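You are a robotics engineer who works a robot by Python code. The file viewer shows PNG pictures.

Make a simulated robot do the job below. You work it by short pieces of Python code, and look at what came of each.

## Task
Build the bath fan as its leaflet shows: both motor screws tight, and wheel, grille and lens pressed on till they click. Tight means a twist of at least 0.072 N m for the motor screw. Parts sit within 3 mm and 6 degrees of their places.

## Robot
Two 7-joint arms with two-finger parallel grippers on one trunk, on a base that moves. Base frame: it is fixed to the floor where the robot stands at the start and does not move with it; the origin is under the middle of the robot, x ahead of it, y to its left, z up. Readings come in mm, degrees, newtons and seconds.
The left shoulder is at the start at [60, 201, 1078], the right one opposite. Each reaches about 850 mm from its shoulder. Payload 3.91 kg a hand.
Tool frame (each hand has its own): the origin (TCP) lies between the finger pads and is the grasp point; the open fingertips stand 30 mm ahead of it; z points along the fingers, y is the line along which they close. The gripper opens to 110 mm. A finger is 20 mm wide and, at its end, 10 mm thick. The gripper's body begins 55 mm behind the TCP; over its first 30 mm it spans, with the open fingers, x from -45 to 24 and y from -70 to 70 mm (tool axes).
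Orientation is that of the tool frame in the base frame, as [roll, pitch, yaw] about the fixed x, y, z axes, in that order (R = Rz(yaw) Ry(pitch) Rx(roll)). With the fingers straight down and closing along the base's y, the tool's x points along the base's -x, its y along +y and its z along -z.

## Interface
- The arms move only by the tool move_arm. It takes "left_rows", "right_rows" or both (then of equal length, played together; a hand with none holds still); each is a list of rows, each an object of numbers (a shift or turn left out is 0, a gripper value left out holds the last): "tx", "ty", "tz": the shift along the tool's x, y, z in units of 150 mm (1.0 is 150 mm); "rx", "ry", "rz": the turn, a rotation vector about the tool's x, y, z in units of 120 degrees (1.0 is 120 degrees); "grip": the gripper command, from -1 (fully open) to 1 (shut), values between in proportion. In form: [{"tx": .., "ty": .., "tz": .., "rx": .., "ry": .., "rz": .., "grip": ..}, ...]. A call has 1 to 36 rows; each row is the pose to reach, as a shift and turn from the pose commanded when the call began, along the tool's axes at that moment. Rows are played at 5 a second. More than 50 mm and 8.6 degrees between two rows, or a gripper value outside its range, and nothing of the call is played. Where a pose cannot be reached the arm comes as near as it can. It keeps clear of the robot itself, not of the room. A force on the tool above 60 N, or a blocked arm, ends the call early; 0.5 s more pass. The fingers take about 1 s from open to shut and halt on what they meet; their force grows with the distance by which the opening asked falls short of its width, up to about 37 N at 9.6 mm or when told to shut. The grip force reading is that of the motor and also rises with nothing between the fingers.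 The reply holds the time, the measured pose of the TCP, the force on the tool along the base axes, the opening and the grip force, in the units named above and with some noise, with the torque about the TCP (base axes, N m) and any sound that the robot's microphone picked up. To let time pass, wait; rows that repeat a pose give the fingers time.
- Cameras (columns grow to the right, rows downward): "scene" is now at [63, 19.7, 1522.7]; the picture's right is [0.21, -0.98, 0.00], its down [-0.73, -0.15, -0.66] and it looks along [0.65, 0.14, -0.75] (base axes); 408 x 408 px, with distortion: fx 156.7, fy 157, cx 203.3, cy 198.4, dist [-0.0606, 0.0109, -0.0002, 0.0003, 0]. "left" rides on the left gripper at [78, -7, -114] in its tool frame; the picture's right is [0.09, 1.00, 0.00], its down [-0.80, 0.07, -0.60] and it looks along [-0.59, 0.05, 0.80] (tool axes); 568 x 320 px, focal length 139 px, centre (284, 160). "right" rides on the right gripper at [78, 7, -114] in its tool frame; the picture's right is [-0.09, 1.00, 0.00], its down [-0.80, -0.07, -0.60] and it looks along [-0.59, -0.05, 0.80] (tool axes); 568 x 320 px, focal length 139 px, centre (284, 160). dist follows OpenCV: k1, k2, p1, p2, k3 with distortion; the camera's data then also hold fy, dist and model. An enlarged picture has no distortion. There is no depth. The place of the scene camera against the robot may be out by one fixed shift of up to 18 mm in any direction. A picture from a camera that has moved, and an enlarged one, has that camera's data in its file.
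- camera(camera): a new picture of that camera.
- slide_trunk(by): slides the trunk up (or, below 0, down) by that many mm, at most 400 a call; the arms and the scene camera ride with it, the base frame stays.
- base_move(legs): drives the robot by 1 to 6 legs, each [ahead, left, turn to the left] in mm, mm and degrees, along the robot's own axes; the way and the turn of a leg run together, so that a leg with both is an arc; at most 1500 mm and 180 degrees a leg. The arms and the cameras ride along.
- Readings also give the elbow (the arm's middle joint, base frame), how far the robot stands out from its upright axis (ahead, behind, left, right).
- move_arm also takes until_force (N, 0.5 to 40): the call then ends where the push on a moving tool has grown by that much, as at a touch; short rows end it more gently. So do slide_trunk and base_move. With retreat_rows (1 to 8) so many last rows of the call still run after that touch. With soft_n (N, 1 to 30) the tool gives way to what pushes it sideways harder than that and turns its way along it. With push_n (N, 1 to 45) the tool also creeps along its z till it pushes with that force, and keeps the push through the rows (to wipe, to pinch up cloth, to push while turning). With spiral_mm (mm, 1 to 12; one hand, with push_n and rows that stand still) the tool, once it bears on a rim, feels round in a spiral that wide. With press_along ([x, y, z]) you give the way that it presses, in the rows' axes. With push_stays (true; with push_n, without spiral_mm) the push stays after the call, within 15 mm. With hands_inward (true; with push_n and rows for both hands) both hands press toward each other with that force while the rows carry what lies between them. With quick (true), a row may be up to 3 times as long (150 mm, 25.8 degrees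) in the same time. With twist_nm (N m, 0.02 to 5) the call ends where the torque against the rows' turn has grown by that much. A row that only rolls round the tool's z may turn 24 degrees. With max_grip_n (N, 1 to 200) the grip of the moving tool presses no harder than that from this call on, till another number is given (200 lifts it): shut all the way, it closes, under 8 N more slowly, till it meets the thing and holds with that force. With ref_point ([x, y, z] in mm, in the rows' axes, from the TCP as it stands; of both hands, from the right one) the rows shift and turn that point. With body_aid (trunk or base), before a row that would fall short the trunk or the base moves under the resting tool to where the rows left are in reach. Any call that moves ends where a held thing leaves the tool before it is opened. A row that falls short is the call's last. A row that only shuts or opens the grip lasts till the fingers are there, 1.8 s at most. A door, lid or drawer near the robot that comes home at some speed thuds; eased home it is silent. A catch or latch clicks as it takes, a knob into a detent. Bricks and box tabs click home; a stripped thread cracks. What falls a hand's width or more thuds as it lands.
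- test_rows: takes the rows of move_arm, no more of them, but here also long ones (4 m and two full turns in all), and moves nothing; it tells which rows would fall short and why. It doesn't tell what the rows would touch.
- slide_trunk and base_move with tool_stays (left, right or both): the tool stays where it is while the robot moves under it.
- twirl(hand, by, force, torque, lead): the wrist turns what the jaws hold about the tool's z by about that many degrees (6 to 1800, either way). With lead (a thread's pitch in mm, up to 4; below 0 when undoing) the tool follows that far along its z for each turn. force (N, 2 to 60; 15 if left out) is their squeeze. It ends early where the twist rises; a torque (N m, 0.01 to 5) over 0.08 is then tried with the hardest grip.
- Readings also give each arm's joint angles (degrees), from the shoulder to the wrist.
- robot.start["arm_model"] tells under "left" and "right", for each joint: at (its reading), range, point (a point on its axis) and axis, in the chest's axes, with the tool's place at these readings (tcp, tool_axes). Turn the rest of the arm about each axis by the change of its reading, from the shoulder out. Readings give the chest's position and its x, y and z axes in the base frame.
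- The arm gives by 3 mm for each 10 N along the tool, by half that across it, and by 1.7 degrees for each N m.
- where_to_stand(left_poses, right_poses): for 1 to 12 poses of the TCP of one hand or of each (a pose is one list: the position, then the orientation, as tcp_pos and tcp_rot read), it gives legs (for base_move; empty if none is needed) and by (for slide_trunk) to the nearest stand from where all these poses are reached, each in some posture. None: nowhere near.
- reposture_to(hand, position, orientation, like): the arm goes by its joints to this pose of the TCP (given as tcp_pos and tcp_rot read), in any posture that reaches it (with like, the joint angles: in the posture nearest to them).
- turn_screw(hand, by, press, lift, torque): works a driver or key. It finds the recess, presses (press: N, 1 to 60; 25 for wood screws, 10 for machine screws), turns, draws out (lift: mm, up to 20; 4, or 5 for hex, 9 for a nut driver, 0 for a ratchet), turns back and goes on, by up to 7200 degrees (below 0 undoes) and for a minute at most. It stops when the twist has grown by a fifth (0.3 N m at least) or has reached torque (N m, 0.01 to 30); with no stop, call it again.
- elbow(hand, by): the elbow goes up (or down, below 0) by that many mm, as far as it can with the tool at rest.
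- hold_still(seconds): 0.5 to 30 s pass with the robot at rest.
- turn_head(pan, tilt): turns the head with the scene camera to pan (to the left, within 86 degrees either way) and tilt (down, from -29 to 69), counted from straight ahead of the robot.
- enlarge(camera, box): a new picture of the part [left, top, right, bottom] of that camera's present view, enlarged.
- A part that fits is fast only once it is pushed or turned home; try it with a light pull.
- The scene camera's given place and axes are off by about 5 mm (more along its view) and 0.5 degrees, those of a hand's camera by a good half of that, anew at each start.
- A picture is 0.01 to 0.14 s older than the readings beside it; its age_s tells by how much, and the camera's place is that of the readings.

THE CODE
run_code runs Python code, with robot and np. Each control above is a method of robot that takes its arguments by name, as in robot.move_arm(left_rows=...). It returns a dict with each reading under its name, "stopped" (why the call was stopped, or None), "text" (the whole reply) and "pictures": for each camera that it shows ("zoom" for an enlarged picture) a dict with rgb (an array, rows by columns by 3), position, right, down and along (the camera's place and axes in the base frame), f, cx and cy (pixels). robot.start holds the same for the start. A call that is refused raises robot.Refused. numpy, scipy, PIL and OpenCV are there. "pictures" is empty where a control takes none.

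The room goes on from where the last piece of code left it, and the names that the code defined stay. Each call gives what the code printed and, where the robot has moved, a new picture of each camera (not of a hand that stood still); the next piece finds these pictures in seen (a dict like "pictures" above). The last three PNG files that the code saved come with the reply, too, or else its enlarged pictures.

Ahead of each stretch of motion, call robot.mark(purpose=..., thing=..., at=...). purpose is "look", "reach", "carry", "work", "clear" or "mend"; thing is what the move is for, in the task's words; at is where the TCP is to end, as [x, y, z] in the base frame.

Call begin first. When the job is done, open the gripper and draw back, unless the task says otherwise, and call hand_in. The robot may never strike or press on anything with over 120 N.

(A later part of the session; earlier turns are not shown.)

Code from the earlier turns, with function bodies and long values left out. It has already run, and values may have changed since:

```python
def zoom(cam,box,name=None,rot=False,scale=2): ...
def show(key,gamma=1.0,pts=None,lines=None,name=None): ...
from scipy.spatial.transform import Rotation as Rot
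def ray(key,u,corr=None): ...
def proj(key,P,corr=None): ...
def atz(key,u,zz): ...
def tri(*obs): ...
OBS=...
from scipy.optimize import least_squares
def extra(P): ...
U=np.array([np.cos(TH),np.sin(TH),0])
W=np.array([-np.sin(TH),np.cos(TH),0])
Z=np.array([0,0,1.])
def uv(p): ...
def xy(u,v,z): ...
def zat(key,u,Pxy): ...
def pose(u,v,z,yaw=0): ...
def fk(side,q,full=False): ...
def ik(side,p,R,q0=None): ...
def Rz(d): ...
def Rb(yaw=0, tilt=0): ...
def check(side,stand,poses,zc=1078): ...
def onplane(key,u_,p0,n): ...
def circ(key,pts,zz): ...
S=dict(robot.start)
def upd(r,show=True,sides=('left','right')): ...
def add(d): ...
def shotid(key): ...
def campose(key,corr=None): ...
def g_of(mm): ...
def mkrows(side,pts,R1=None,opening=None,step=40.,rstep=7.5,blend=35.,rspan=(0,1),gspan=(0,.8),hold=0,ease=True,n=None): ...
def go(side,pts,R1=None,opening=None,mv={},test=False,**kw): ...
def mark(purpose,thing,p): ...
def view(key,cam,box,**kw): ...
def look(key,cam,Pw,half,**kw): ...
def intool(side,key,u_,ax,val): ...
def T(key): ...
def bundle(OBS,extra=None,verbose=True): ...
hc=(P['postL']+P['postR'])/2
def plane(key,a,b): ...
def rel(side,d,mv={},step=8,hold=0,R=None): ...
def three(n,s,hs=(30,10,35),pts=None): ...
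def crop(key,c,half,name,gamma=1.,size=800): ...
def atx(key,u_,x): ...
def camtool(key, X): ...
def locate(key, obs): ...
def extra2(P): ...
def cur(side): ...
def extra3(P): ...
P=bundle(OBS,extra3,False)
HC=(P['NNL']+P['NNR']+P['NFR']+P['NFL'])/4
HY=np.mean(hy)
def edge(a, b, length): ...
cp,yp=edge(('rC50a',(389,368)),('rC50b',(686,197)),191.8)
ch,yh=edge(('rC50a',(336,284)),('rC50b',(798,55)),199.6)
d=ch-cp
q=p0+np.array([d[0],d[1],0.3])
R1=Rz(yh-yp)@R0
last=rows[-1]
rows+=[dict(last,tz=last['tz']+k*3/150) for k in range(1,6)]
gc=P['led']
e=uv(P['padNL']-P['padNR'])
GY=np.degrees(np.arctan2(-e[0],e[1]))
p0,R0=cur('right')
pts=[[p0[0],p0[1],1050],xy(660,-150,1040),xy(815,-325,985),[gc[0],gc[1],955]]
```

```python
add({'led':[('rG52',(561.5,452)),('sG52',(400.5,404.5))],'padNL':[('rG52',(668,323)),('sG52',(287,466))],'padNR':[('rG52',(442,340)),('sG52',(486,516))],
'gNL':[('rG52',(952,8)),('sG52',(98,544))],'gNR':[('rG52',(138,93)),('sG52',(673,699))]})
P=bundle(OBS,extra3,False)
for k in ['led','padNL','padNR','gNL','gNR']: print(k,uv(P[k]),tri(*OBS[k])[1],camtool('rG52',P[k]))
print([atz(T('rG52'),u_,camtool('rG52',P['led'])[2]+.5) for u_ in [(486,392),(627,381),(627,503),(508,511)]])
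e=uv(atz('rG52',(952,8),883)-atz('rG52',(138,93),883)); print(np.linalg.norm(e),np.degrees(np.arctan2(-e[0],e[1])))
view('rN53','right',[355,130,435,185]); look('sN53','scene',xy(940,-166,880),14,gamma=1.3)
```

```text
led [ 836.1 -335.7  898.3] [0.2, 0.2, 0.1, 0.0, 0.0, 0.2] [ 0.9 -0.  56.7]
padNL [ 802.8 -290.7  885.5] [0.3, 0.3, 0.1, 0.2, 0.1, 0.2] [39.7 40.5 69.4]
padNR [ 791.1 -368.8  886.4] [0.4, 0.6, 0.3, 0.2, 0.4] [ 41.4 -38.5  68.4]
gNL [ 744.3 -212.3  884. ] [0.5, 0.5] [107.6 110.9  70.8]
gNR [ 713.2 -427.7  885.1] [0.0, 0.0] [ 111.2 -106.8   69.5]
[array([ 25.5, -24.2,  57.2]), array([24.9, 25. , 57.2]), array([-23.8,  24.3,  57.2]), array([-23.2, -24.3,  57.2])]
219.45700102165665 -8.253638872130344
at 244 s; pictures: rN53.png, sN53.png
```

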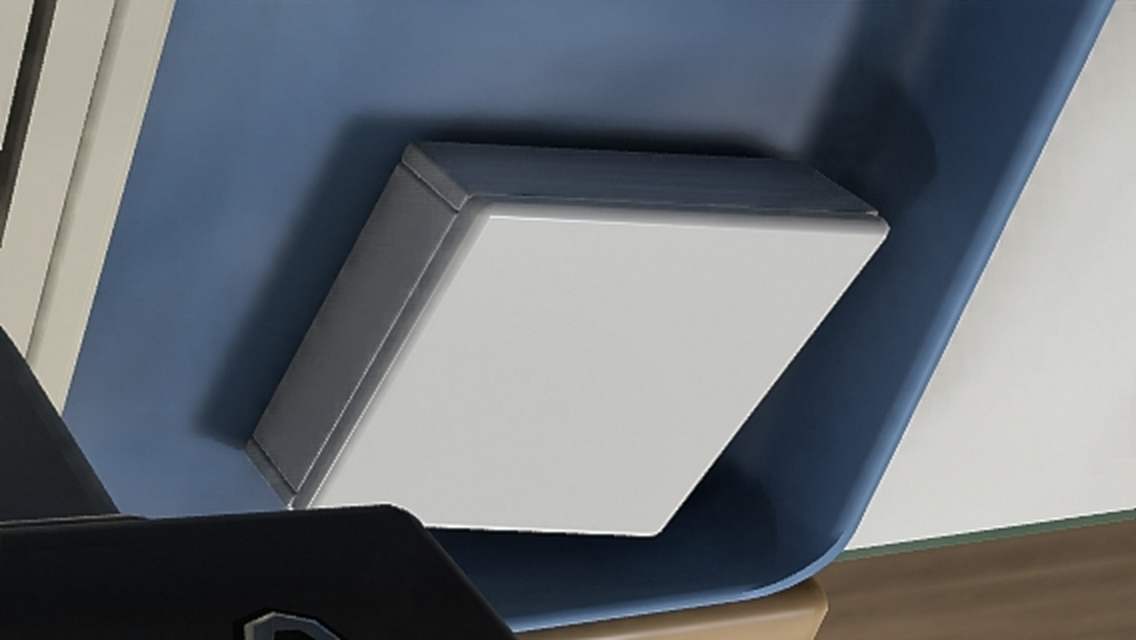

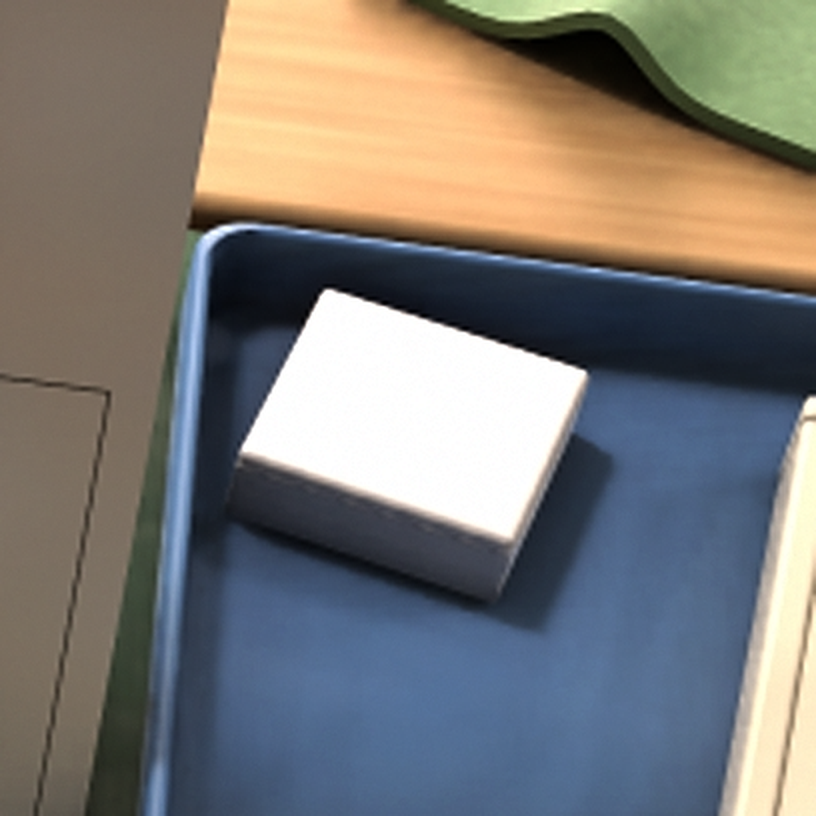

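```python
for k in ('lensNL','lensNR','lensFR','lensFL'): OBS.pop(k)
LN={k:tri(*o) for k,o in {'NL':[('rN53',(893,229)),('sN53',(239,455))],'NR':[('rN53',(484,211)),('sN53',(512,541))],'FL':[('rN53',(659,539)),('sN53',(326,288))],'bNR':[('rN53',(412,141)),('sN53',(497,603))]}.items()}
for k in LN: print(k,uv(LN[k][0]),LN[k][1])
gc=P['led']; p0,R0=cur('right'); h=camtool('rG52',gc)
t=p0+R0@(h-np.array([-0.5,0,19.2]))
go('right',[t],Rb(-8.25),step=12)
if abs(S['right_force'][2])<3:
    upd(robot.move_arm(right_rows=[{'grip':1}]),sides=('right',))
GPICK=cur('right'); print(uv(GPICK[0]))
view('rG54','right',[110,0,460,185],gamma=1.2)
```

```text
NL [ 922.1 -129.9  880.5] [0.6, 0.6]
NR [ 906.9 -184.9  881.3] [0.4, 0.4]
FL [ 976.4 -145.4  881.3] [0.5, 0.5]
bNR [ 905.3 -185.5  864.8] [0.3, 0.3]
t 245.4 stopped: None | right joints allow a turn about the tool's z of: [180.0, -180.0] / stops so far: 1
   right uv [ 834.2 -335.5  918.3] rot [-180.0, -0.1, -166.7] F [-0.1, 0.0, 0.0] M [-0.01, -0.01, 0.02] open 71.8 gf 0.1
t 246.7 stopped: None | right joints allow a turn about the tool's z of: [180.0, -180.0] / stops so far: 1
   right uv [ 834.3 -335.1  918.3] rot [-180.0, -0.2, -166.7] F [0.5, 0.3, 0.3] M [-0.25, 0.1, -0.06] open 49.5 gf 36.9
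[ 834.5 -334.4  918.4]
at 247 s; pictures: scene, right, rG54.png
```

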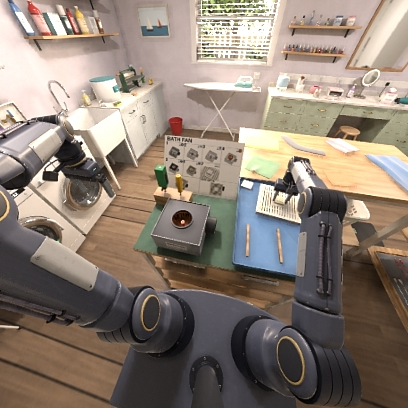

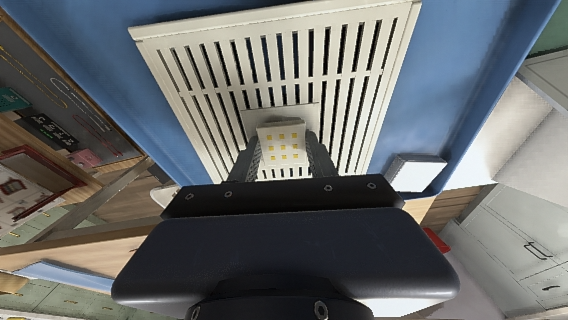

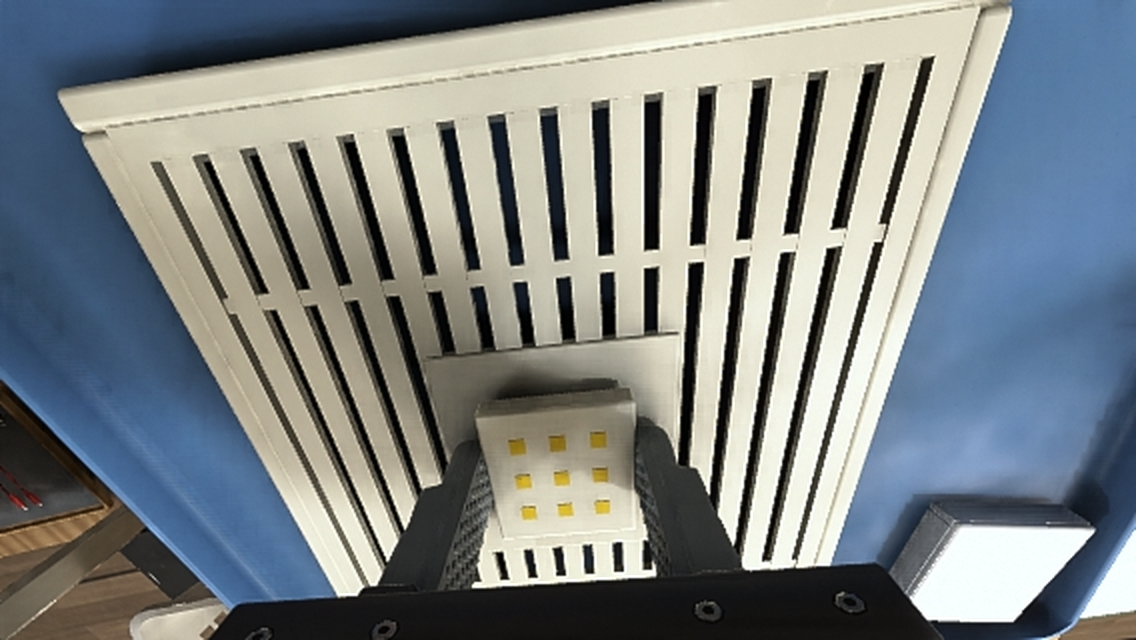

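```python
LED=atz(T('rG54'),(561.5,477.5),20.0); e=atz(T('rG54'),(680,333),32.3)-atz(T('rG54'),(426,357),32.3); print(LED,e)
p0,R0=cur('right'); Rg=Rz(90+HY+8.25)@R0; tg=HC-Rg@LED
pts=[p0+[0,0,50],xy(620,-270,1055),[tg[0],tg[1],1058],[tg[0],tg[1],1031]]
go('right',pts,Rg,rspan=(.12,.8),hold=1,step=35,blend=50,test=True)
mark('carry','grille',[tg[0],tg[1],1005])
go('right',pts,Rg,rspan=(.12,.8),hold=1,step=35,blend=50)
view('rG55','right',[60,0,510,200],gamma=1.0); look('sH55','scene',hc+[0,0,30],42); look('lH55','left',HC+10*U,125)
```

```text
[-2.  -0.1 20. ] [ 0.1 78.9  0. ]
23 every row is in reach
t 251.6 stopped: None | right joints allow a turn about the tool's z of: [240.0, -160.0] / stops so far: 1
   right uv [ 574.2  111.9 1028.2] rot [-179.8, -0.3, -69.5] F [0.1, 0.7, -1.4] M [-0.03, -0.02, 0.0] open 49.5 gf 37.4
at 252 s; pictures: scene, right, rG55.png, sH55.png, lH55.png
```

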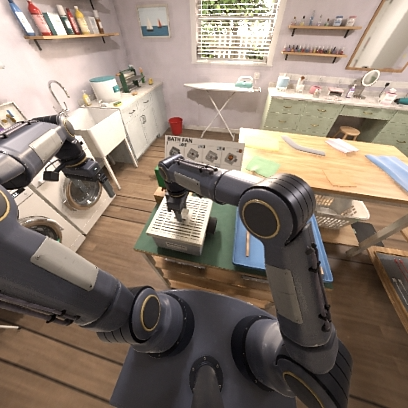

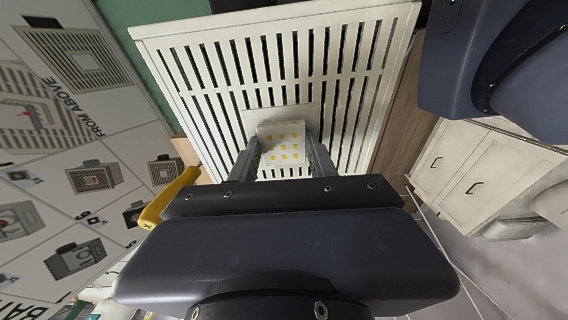

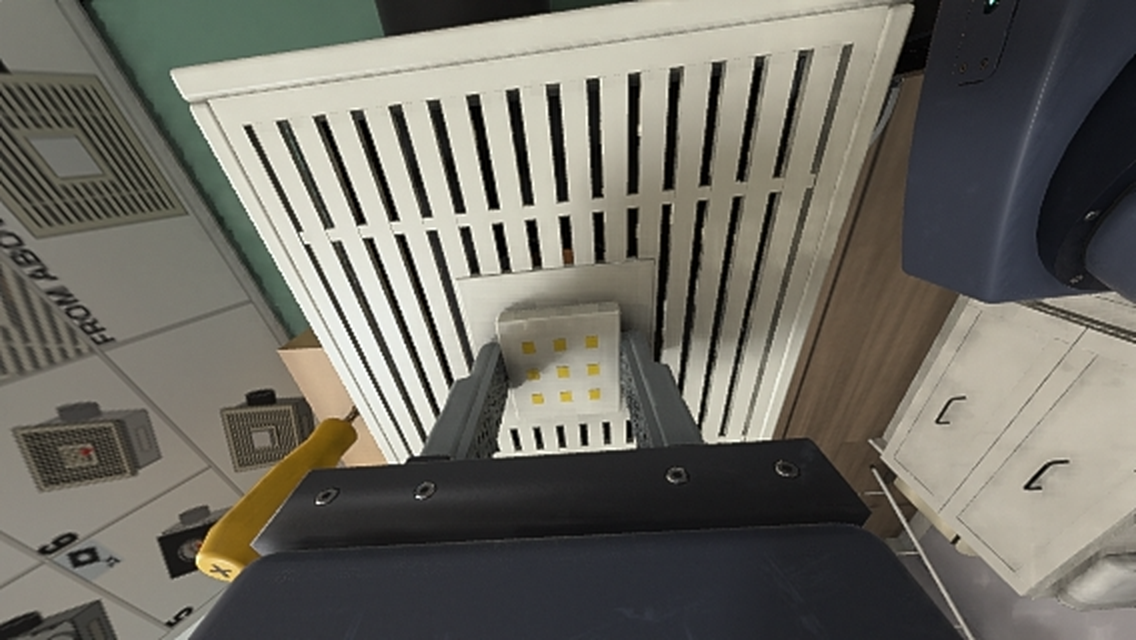

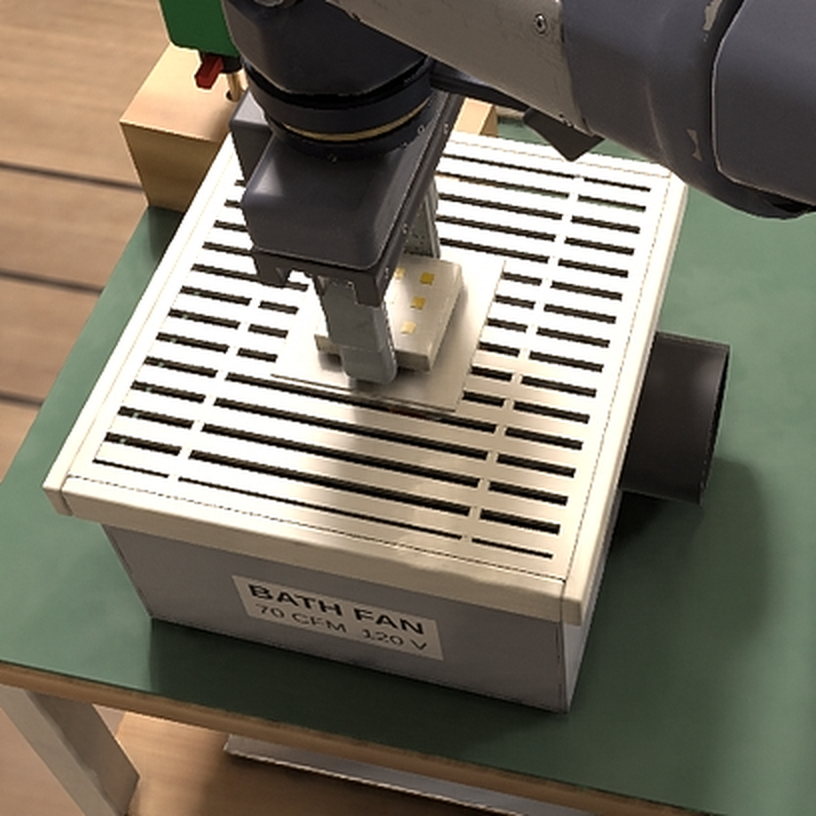

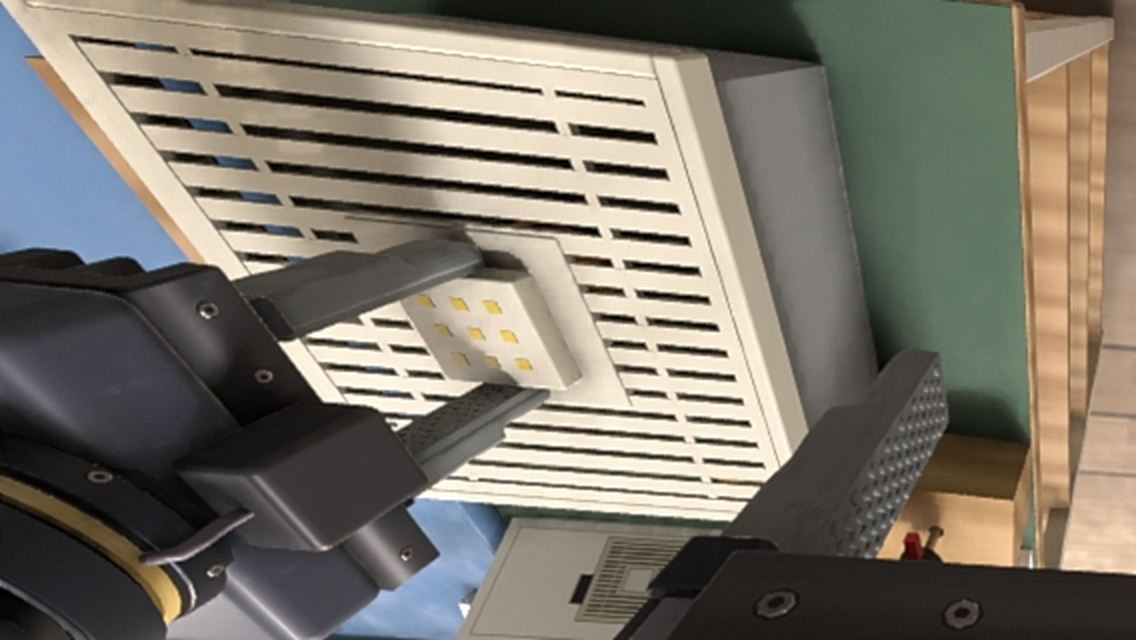

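```python
add({'g1':[('rG55',(560.5,345)),('sH55',(418,302)),('lH55',(442,331))],'g0':[('rG55',(563.5,371)),('lH55',(475,334))],
'g2':[('rG55',(591,342)),('sH55',(408,328)),('lH55',(424,300))],'g3':[('rG55',(529,348)),('sH55',(427,278)),('lH55',(459,359))],
'gpNR':[('rG55',(655,258)),('sH55',(457,412)),('lH55',(345,217))],'gpFR':[('rG55',(456,279)),('sH55',(507,259))],'gpNL':[('sH55',(270,374)),('lH55',(556,238))],
'NbNL':[('sH55',(154,618)),('lH55',(825,66)),('sH52',(121,653)),('lH48',(899,31)),('sH47',(124,654))],'NbNR':[('sH55',(571,713)),('sH52',(583,757))],
'blkNL':[('sH55',(119,122)),('lH55',(1021,500)),('sH52',(85,104))],'blkFR':[('rG55',(277,349)),('sH55',(495,105)),('sH52',(502,74))],
'NNL':[('sH52',(54,529)),('lH48',(759,51)),('sH47',(57,529)),('rC48b',(553,193))],'NNR':[('sH52',(576,644)),('sH47',(579,644)),('rC48a',(427,304))],'NFR':[('sH52',(688,214))],'NFL':[('sH52',(253,138))]})
OBS.pop('NbNR')
P=bundle(OBS,extra3,False)
for k in ['g0','g1','g2','g3','gpNR','gpFR','gpNL','NbNL','NNL','NNR','NFR','NFL']: print(k,uv(P[k]),tri(*OBS[k])[1])
HC=(P['NNL']+P['NNR']+P['NFR']+P['NFL'])/4; p0,R0=cur('right'); print(uv(HC),uv(p0+R0@LED),uv(R0[:,2]*100),uv(R0[:,1]*100))
zt=P['g0'][2]-14
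for a,b in [((65,477),(567,579))]:
    e=uv(atz('sH55',a,zt)-atz('sH55',b,zt)); print(uv(atz('sH55',a,zt)),uv(atz('sH55',b,zt)),np.degrees(np.arctan2(-e[0],e[1])))
e=uv(atz('sH55',(154,618),860.5)-atz('sH55',(571,713),860.5)); print(uv(atz('sH55',(154,618),860.5)),uv(atz('sH55',(571,713),860.5)),np.degrees(np.arctan2(-e[0],e[1])))
```

```text
g0 [ 572.5  113.5 1011.4] [0.1, 0.1]
g1 [ 572.2  101.  1011.9] [0.2, 0.2, 0.1]
g2 [ 559.6  101.3 1011.4] [0.4, 0.3, 0.4]
g3 [ 585.1  100.8 1012. ] [0.1, 0.2, 0.1]
gpNR [532.4  74.8 998.2] [0.3, 0.4, 0.1]
gpFR [ 610.6   73.4 1000.5] [0.1, 0.1]
gpNL [533.9 154.7 998.3] [0.2, 0.2]
NbNL [478.  215.2 858.8] [0.2, 1.0, 0.8, 0.5, 0.6]
NNL [477.7 216.8 964. ] [0.2, 0.1, 0.1, 0.1, 0.1, 0.0, 0.2, 0.1, 0.2, 0.3, 0.0]
NNR [473.5  17.3 964.1] [0.1, 0.2, 0.2, 0.2, 0.3, 0.0, 0.2, 0.1]
NFR [673.1  13.3 964.1] [0.1, 0.2, 0.6, 0.5, 0.1]
NFL [676.3 212.  964. ] [0.2, 0.0, 0.1, 0.2]
[575.1 114.8 964.1] [ 574.1  113.6 1008.5] [   0.2   -0.6 -100. ] [-100.     2.6   -0.2]
[472.8 217.  997.4] [471.7  15.  997.4] -0.3193090267732634
[477.4 214.5 860.5] [474.1  16.1 860.5] -0.9531691262024339
at 252 s; pictures: none, as the robot has not moved
```

```python
Rg0=Rz(22-8.25); c0=P['led']
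def mp(u_,zz): return Rg0.T@(atz('rG52',u_,zz)-c0)
ZT=884.6
M={'cNR':mp((138,93),ZT),'sR':mp((155,131),ZT),'sL':mp((940,52),ZT),'iR':mp((179,128),ZT),'iL':mp((913,54),ZT),'pR':mp((442,340),885.8),'pL':mp((668,323),885.8),'l0':np.zeros(3),
'l1':mp((559,419),c0[2]),'l2':mp((595.5,416),c0[2]),'l3':mp((523,421.5),c0[2]),'bR':mp((266,287),ZT),'bL':mp((842,237),ZT),'tR':mp((219,156),ZT),'tL':mp((873,92),ZT)}
for k in M: print(k,M[k])
def mir(p): return p*np.array([-1,1,1])
ob=[('rG55',M['cNR'],(170,70)),('rG55',M['sR'],(186,102)),('rG55',M['sL'],(914,5)),('rG55',M['iR'],(207,100)),('rG55',M['pR'],(456,279)),('rG55',M['pL'],(655,258)),('rG55',M['l0'],(563.5,371)),('rG55',M['bR'],(303,238)),('rG55',M['bL'],(812,182)),('rG55',M['tR'],(247,126)),('rG55',M['tL'],(848,45)),
('sH55',M['l1'],(418,302)),('sH55',M['l2'],(408,328)),('sH55',M['l3'],(427,278)),('sH55',M['pL'],(457,412)),('sH55',M['pR'],(507,259)),('sH55',mir(M['pL']),(270,374)),('sH55',M['iL'],(567,579)),('sH55',mir(M['iL']),(67,476)),('sH55',M['tL'],(552,555)),('sH55',mir(M['tL']),(96,462)),('sH55',M['tR'],(649,189)),
('lH55',M['l0'],(475,334)),('lH55',M['l2'],(424,300)),('lH55',M['l3'],(459,359)),('lH55',M['pL'],(345,217)),('lH55',mir(M['pL']),(556,238)),('lH55',M['tL'],(72,38)),('lH55',mir(M['tL']),(644,102))]
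def res(x):
    R=Rot.from_rotvec(np.radians(x[3]*U+x[4]*W)).as_matrix()@Rz(22+90+x[5]); t=xy(*x[:3]); r=[]
    for key,m,u_ in ob:
        p,d=ray(key,u_); e=R@m+t-p; r+=list(e-d*(e@d))
    return np.array(r)
s=least_squares(res,[573,113,1010,0,0,-1],loss='soft_l1',f_scale=.5); print(np.round(s.x,2).tolist()); print(np.linalg.norm(res(s.x).reshape(-1,3),axis=1))
for cam in ('rG55','sH55','lH55'):
    allob=ob; ob=[o for o in allob if o[0]==cam]; s1_=least_squares(res,s.x); print(cam,np.round(s1_.x,2).tolist()); ob=allob
```

```text
cNR [-108.4 -108.8  -13.4]
sR [-100.5 -108.7  -13.4]
sL [-100.5  108.4  -13.4]
iR [-100.6 -101.5  -13.4]
iL [-100.7  101.4  -13.4]
pR [-39.7 -39.2 -12.2]
pL [-39.5  39.8 -12.2]
l0 [0. 0. 0.]
l1 [-12.8   0.1   0. ]
l2 [-13.   13.3   0. ]
l3 [-12.8 -13.    0. ]
bR [-60.1 -94.4 -13.4]
bL [-60.4  93.5 -13.4]
tR [-93.9 -93.2 -13.4]
tL [-93.9  93.1 -13.4]
[573.06, 114.15, 1010.91, -0.05, 0.28, -0.86]
[0.6 0.5 0.7 0.2 0.3 0.5 0.6 1.2 0.9 0.4 0.4 0.4 0.4 0.3 1.1 0.4 0.2 1.2 0.1 1.3 1.5 1.4 0.9 0.7 1.2 0.6 0.8 0.1 0.5]
rG55 [572.72, 114.6, 1009.16, -0.8, -0.07, -0.98]
sH55 [574.56, 114.94, 1008.86, -0.22, 0.17, -0.63]
lH55 [573.4, 112.08, 1009.74, -0.5, -0.4, -1.08]
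at 252 s; pictures: none, as the robot has not moved
```

```python
def shift_down(side,d,dyaw,down,step=3.,force=4):
    p0,R0=cur(side); rows=mkrows(side,[p0+d],Rz(dyaw)@R0,n=1)
    last=rows[-1]; dz=R0.T@(-Z)/150
    rows+=[dict(last,tx=last['tx']+k*step*dz[0],ty=last['ty']+k*step*dz[1],tz=last['tz']+k*step*dz[2]) for k in range(1,int(round(down/step))+1)]
    return upd(robot.move_arm(**{side+'_rows':rows},until_force=force),sides=(side,))
shift_down('right',1.6*U+0.5*W-3*Z,-0.3,28,step=3.5)
look('sH56','scene',hc+[0,0,30],42); look('lH56','left',HC+10*U,125)
```

```text
t 253.1 stopped: stopped in row 5 (right hand): the force on the tool changed by as much as was asked; the commanded pose now lies on the row's line, as far along as the tool got | right joints allow a turn about the tool's z of: [240.0, -160.0] / stops so far: 1 / stopped in row 5 (right hand): the force on the tool changed by as much as was asked; the commanded pose now lies on the row's line, as far along as the tool got
   right uv [ 575.6  112.3 1018.8] rot [-179.8, -0.3, -69.6] F [-0.6, 1.1, -2.6] M [0.04, -0.05, -0.12] open 49.5 gf 36.9
at 253 s; pictures: scene, right, sH56.png, lH56.png
```

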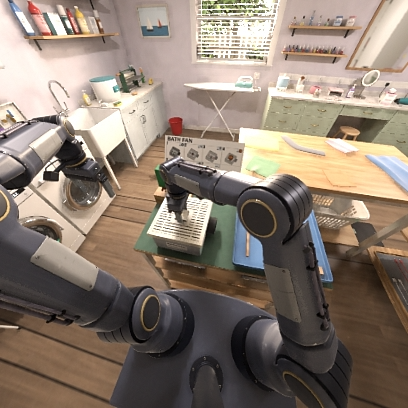

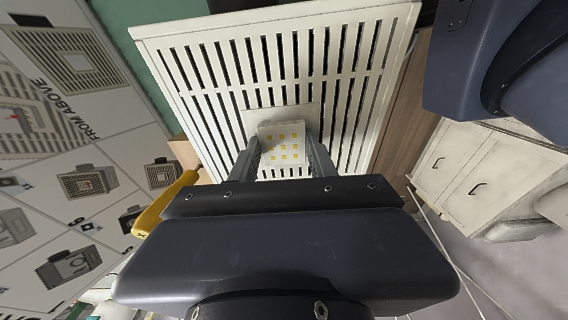

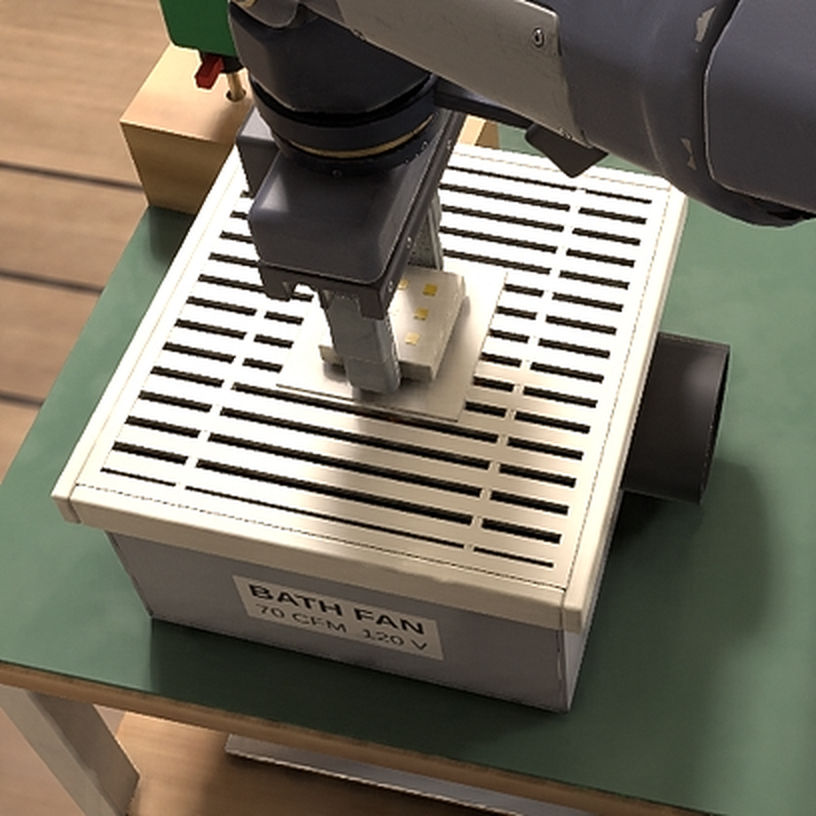

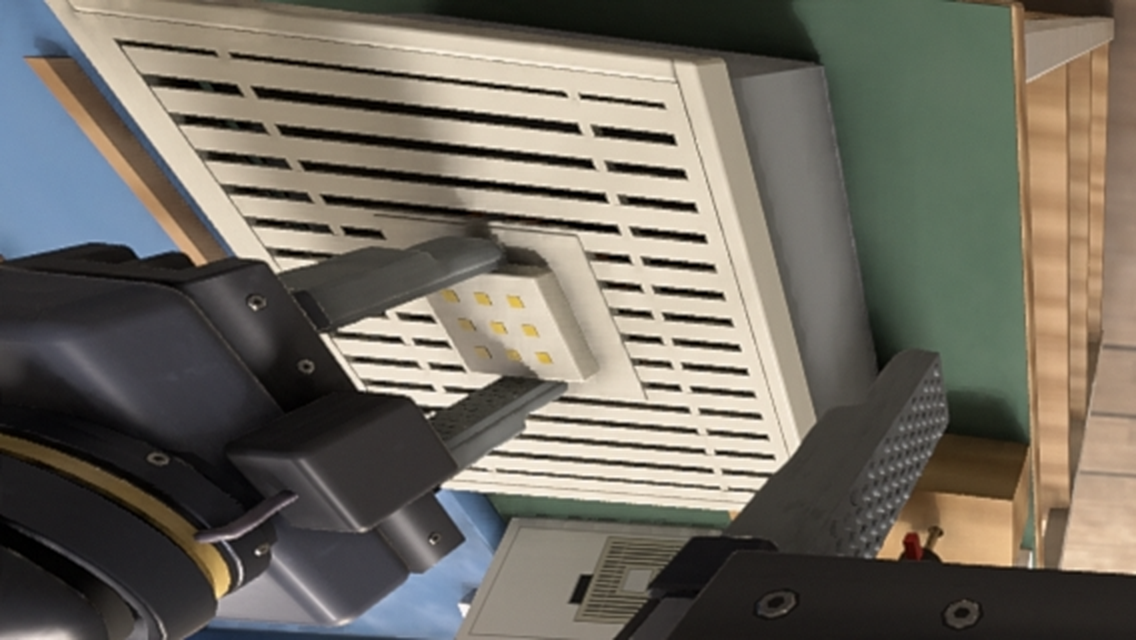

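```python
ob=[o for o in allob if o[0]!='rG55']; print('before',np.round(least_squares(res,s.x,loss='soft_l1',f_scale=.5).x,2).tolist())
ob=[('sH55',M['l1'],(421.5,314)),('sH55',M['l2'],(412,340)),('sH55',M['l3'],(430.5,289.5)),('sH55',M['pL'],(461,422)),('sH55',M['pR'],(509,270)),('sH55',mir(M['pL']),(275,384)),('sH55',M['iL'],(568,589)),('sH55',mir(M['iL']),(75,484)),('sH55',M['tL'],(554,565)),('sH55',mir(M['tL']),(103,470)),('sH55',M['tR'],(649,201)),
('lH55',M['l0'],(498,327.5)),('lH55',M['l2'],(449,296)),('lH55',M['l3'],(483,353)),('lH55',M['pL'],(372,214)),('lH55',mir(M['pL']),(578,234)),('lH55',M['tL'],(116,42)),('lH55',mir(M['tL']),(665,106))]
s2_=least_squares(res,s.x,loss='soft_l1',f_scale=.5); print('now',np.round(s2_.x,2).tolist())
p0,R0=cur('right'); print(uv(p0),uv(p0+R0@LED),uv(HC))
view('sH57','scene',[146,228,166,250],gamma=.9); view('sH57b','scene',[192,236,212,258],gamma=.9); look('lH57','left',P['NNL'],28)
```

```text
before [572.99, 114.17, 1011.29, -0.22, 0.03, -0.8]
now [574.64, 114.06, 1001.09, -0.16, 0.05, -0.97]
[ 574.6  112.6 1018.5] [574.8 114.5 998.4] [575.1 114.8 964.1]
at 253 s; pictures: sH57.png, sH57b.png, lH57.png
```

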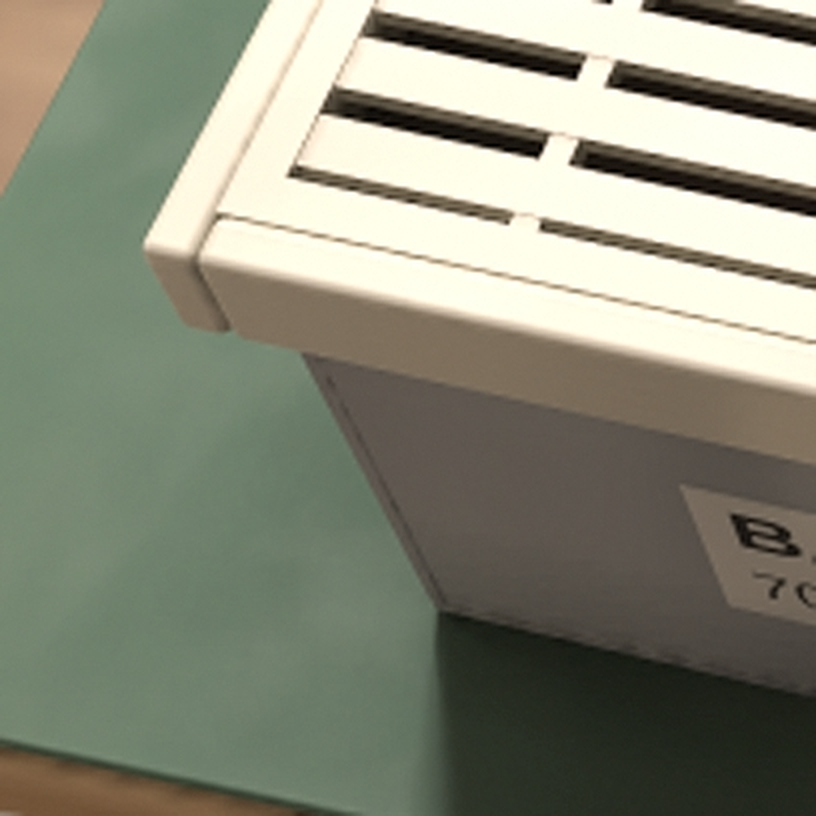

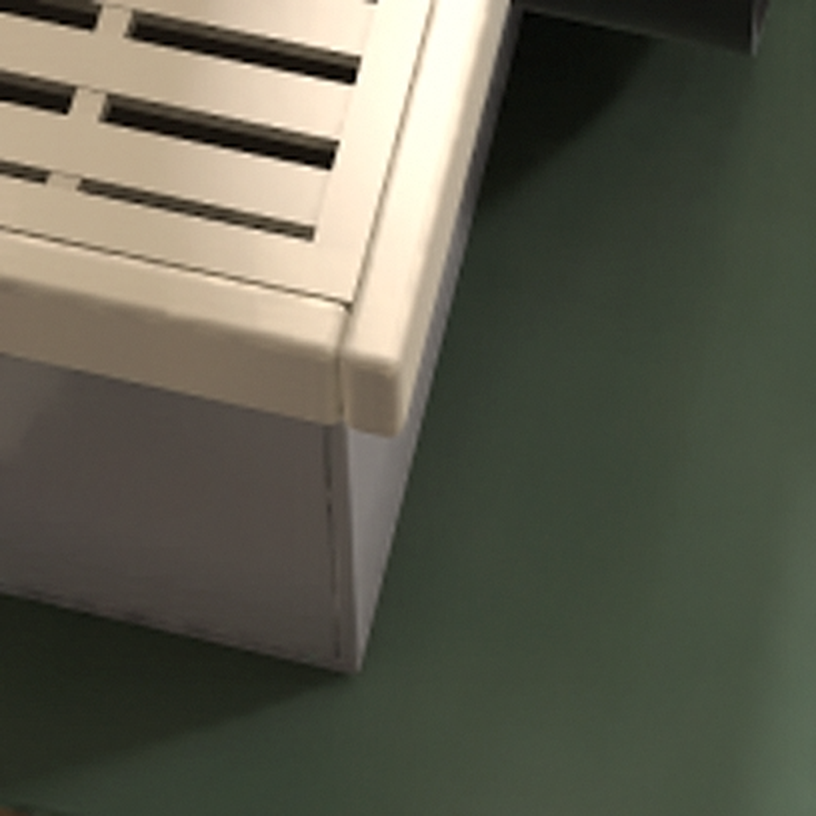

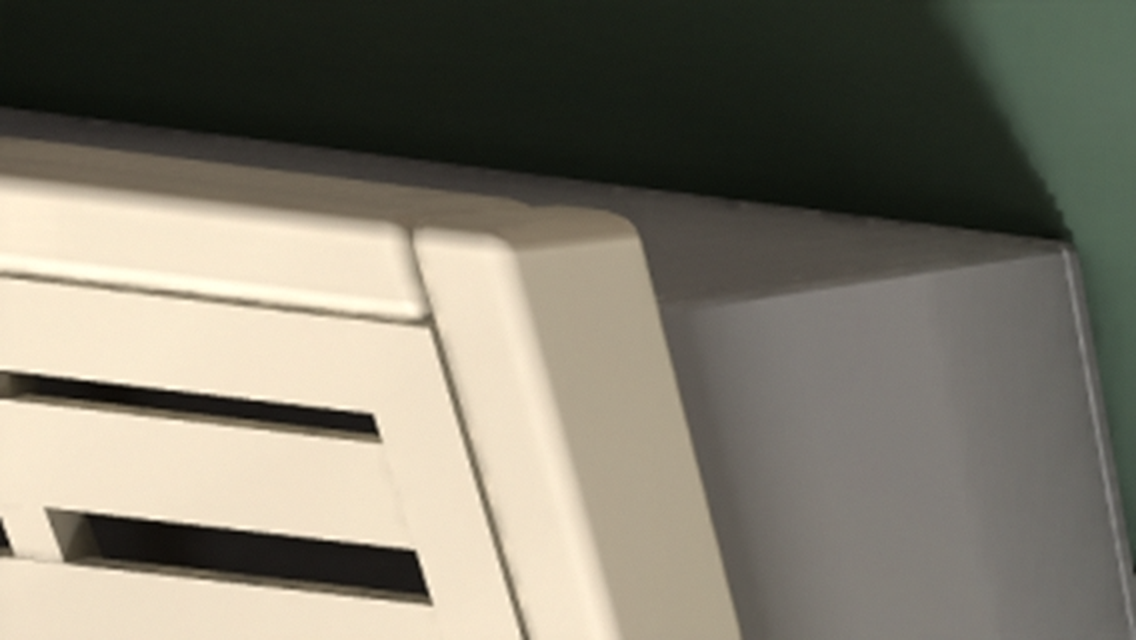

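```python
shift_down('right',0.3*U+0.9*W,-0.3,21,step=3,force=8)
look('sH58','scene',hc+[0,0,30],42); look('lH58','left',HC+10*U,125)
```

```text
t 254.9 stopped: stopped in row 7 (right hand): the force on the tool changed by as much as was asked; the commanded pose now lies on the row's line, as far along as the tool got | right joints allow a turn about the tool's z of: [240.0, -160.0] / heard: snap / stops so far: 1 / stopped in row 7 (right hand): the force on the tool changed by as much as was asked; the commanded pose now lies on the row's line, as far along as the tool got
   right uv [ 575.7  113.  1010.4] rot [179.9, -0.2, -69.9] F [-1.6, 1.5, -3.9] M [-0.11, -0.04, -0.08] open 49.5 gf 37.1
at 255 s; pictures: scene, right, sH58.png, lH58.png
```

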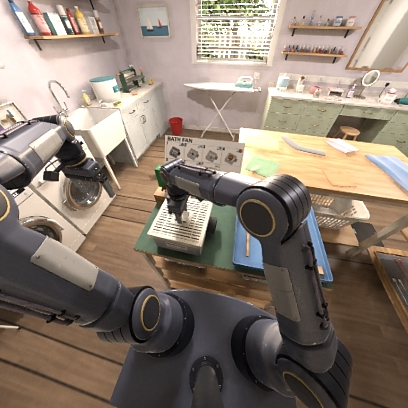

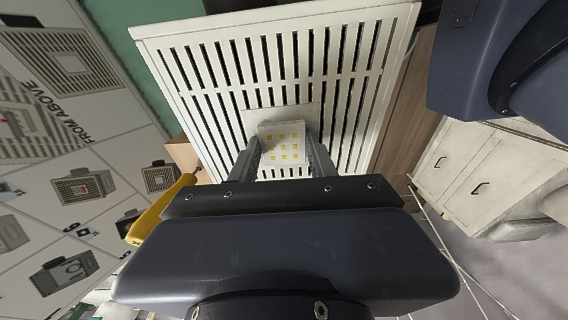

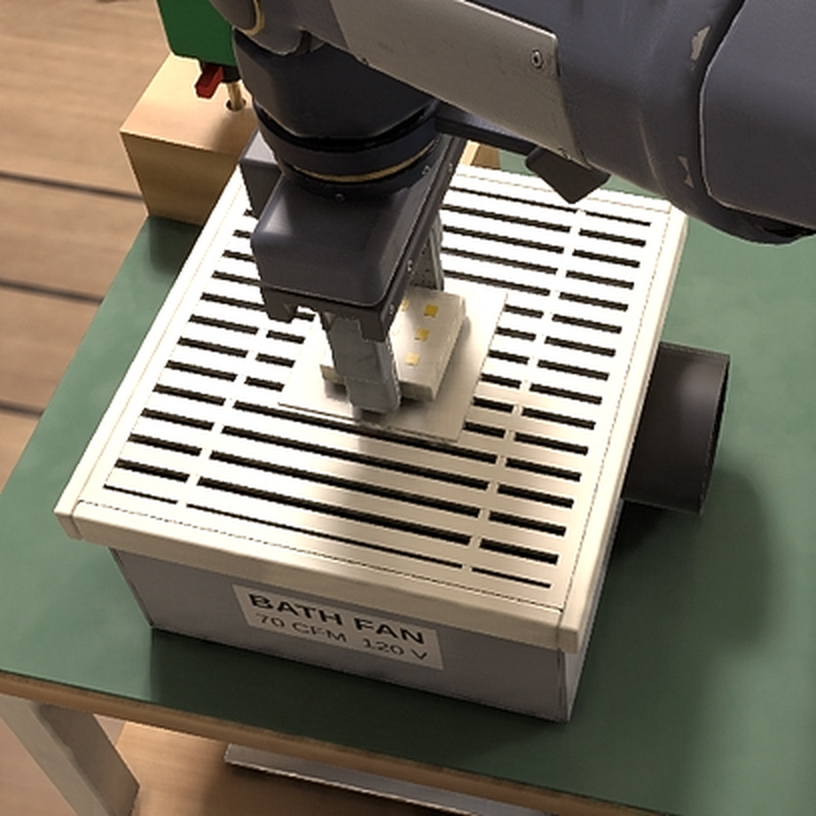

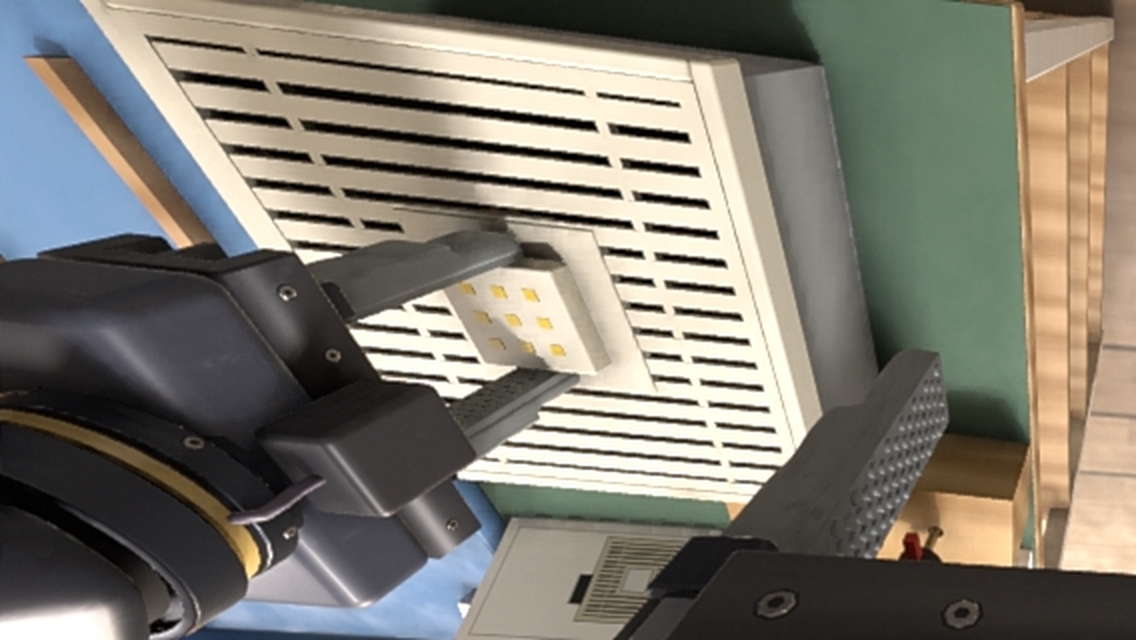

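```python
mark('work','grille',cur('right')[0])
upd(robot.move_arm(right_rows=[{'tz':3.5/150},{'tz':7/150},{'tz':7/150},{'tz':7/150}]),sides=('right',))
upd(robot.move_arm(right_rows=[{'tz':-4/150},{'tz':-7.6/150},{'tz':-7.6/150},{'tz':-7.6/150}]),sides=('right',))
GSEAT=cur('right')
view('sW59','scene',[0,100,170,300]); view('lW59','left',[340,0,568,260])
```

```text
t 255.8 stopped: None | right joints allow a turn about the tool's z of: [240.0, -160.0] / stops so far: 1
   right uv [ 575.7  113.  1010.4] rot [179.9, -0.2, -69.9] F [-2.8, 0.1, 12.0] M [-0.11, -0.02, 0.01] open 49.5 gf 37.1
t 256.9 stopped: None | right joints allow a turn about the tool's z of: [240.0, -160.0] / stops so far: 1
   right uv [ 575.7  113.  1010.4] rot [179.9, -0.2, -69.9] F [-1.1, 0.7, -2.9] M [-0.16, 0.1, 0.02] open 49.5 gf 36.6
at 257 s; pictures: scene, sW59.png, lW59.png
```

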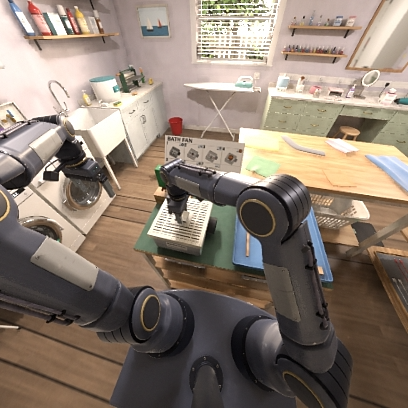

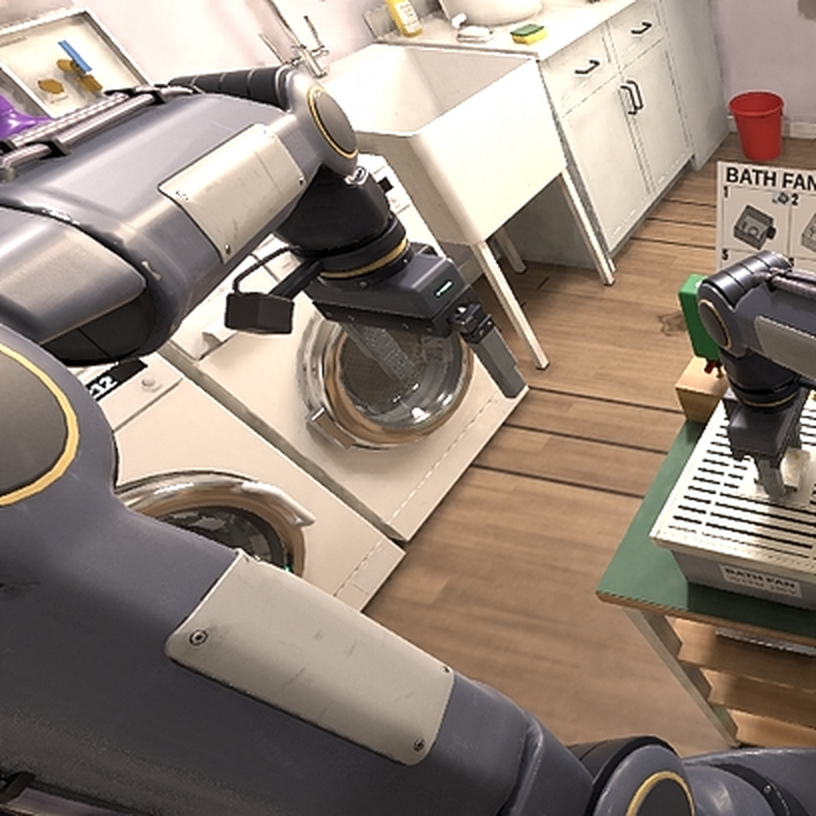

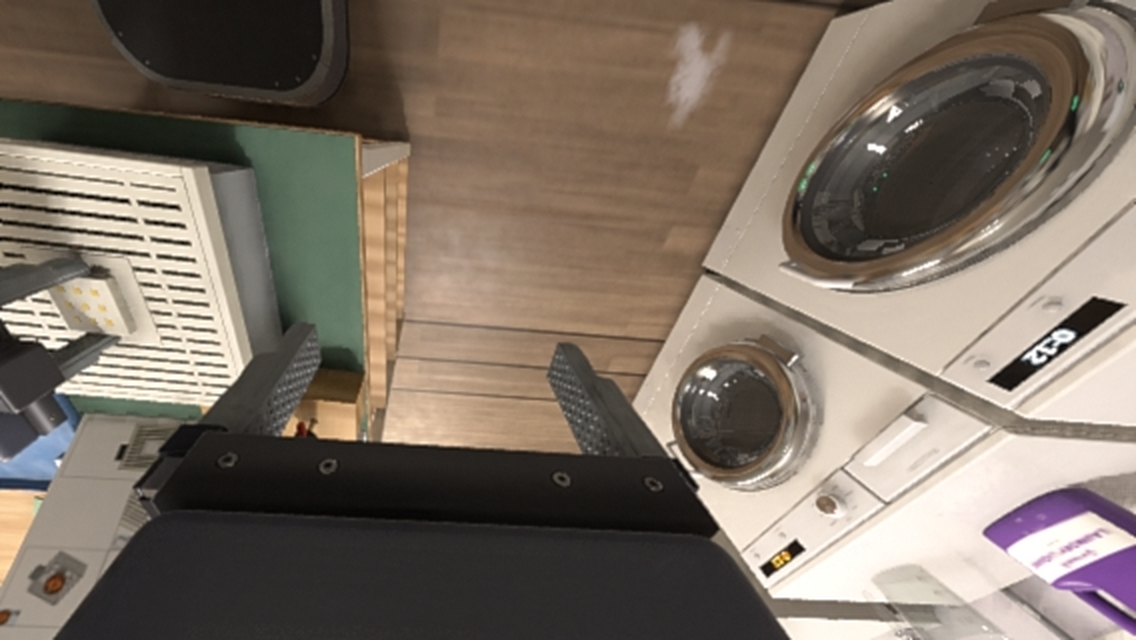

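```python
upd(robot.move_arm(right_rows=[{'tz':-1.5/150}]*3),sides=('right',))
print('washer',uv(atz('lW59',(707,272),0)),uv(atz('lW59',(835,20),0)))
print('tray far rim',uv(atz('sN53',(480,252),882.5)),uv(atz('sN53',(480,258),882.5)),uv(atz('rN53',(650,612),882.5)),uv(atz('rN53',(650,622),882.5)),'floor edge',uv(atz('sN53',(700,368),864.5)))
print('leaflet edge',uv(tri(('sN53',(108,393)),('sM3',(235,215)))[0]))
NC=(LN['NR'][0]+LN['FL'][0])/2; NY=-15.6; print(uv(NC))
Rn=Rb(90+NY,15); print(uv(Rn[:,2]*100))
tn=np.array([NC[0],NC[1],870.])-30*Rn[:,2]; print(uv(tn))
u_,v_,z_=uv(tn)
check('right',(122,-85,50),[('hous',575,113,1060,88.7,0),('mid',780,-215,1020,80,10),('pre',u_,v_,z_+45,90+NY,15),('lens',u_,v_,z_,90+NY,15),('place',575,107,1010,88.7,15)])
```

```text
t 257.5 stopped: None | right joints allow a turn about the tool's z of: [240.0, -160.0] / stops so far: 1
   right uv [ 575.7  113.  1010.4] rot [179.9, -0.3, -69.9] F [-0.8, 0.7, -5.7] M [-0.4, 0.11, -0.01] open 49.5 gf 37.1
washer [ 740.4 1398.3    0. ] [ 112.9 1373.2    0. ]
tray far rim [ 992.8 -176.7  882.5] [ 990.8 -176.8  882.5] [ 992.8 -143.4  882.5] [ 995.3 -142.7  882.5] floor edge [ 985.9 -227.1  864.5]
leaflet edge [869.  -97.1 940.5]
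[ 941.6 -165.1  881.3]
[  7.   24.9 -96.6]
[ 939.6 -172.6  899. ]
right hous err 0.0 [-32.7  21.3 -32.9  97.8  -9.6  65.  -33. ] reach 428
right mid err 0.0 [ 23.1  20.7 -43.1  82.7  16.2  64.9 -98.3] reach 488
right pre err 0.0 [ 41.9  52.5 -32.2  36.8  30.5  76.4 -87.9] reach 617
right lens err 0.0 [ 42.9  55.8 -31.4  38.5  31.5  71.7 -89.6] reach 614
right place err 0.0 [-17.2  16.1 -21.6 111.5  -5.9  41.4 -39.8] reach 367
at 258 s; pictures: scene
```

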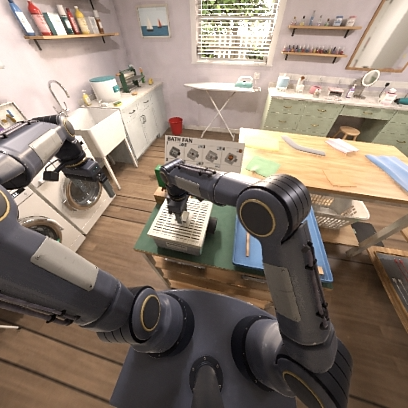

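```python
p0,R0=cur('right')
mark('clear','grille',xy(640,-60,1075))
upd(robot.move_arm(right_rows=[{'tz':2.0/150,'grip':g_of(67)}]),sides=('right',))
p0,R0=cur('right')
go('right',[[p0[0],p0[1],1075],xy(650,-120,1075)],Rb(82,5))
look('sH60','scene',HC+25*Z,42,gamma=1.4); look('lH60','left',HC+25*Z,60,gamma=1.2)
mark('reach','lens',tn)
l1=Rz(-7.5)@np.array([-32.,0,0]); l2=Rz(-32.5)@np.array([-8.,-6,0])
r=upd(robot.base_move(legs=[[float(l1[0]),float(l1[1]),15.],[float(l2[0]),float(l2[1]),35.]],tool_stays='right'))
print(uv(np.array([*r['robot x, y, heading'][:2],0])),r['robot x, y, heading'])
```

```text
t 258.6 stopped: None | right joints allow a turn about the tool's z of: [240.0, -160.0] / stops so far: 1
   right uv [ 576.9  111.9 1012. ] rot [-179.8, -0.2, -70.0] F [-0.3, 0.9, 0.1] M [-0.02, -0.01, -0.03] open 67.4 gf 0.0
t 261.1 stopped: None | right joints allow a turn about the tool's z of: [270.0, -130.0] / stops so far: 1
   right uv [ 648.2 -119.5 1074.4] rot [-180.0, 5.2, -75.9] F [0.3, 0.3, -0.5] M [-0.04, 0.01, 0.0] open 67.4 gf 0.1
t 268.8 stopped: None | stops so far: 1
   left uv [ -12.5  499.3 1148.7] rot [-179.9, 0.1, -107.9] F [-0.6, -0.3, -0.6] M [0.0, 0.01, -0.01] open 110.1 gf 0.0
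   right uv [ 647.2 -121.8 1075.1] rot [179.8, 5.0, -76.1] F [-0.5, 0.2, -0.1] M [0.02, -0.01, 0.01] open 67.4 gf 0.1
[120.1 -85.1   0. ] [143.2, -33.9, 71.7]
at 269 s; pictures: scene, right, left, sH60.png, lH60.png
```

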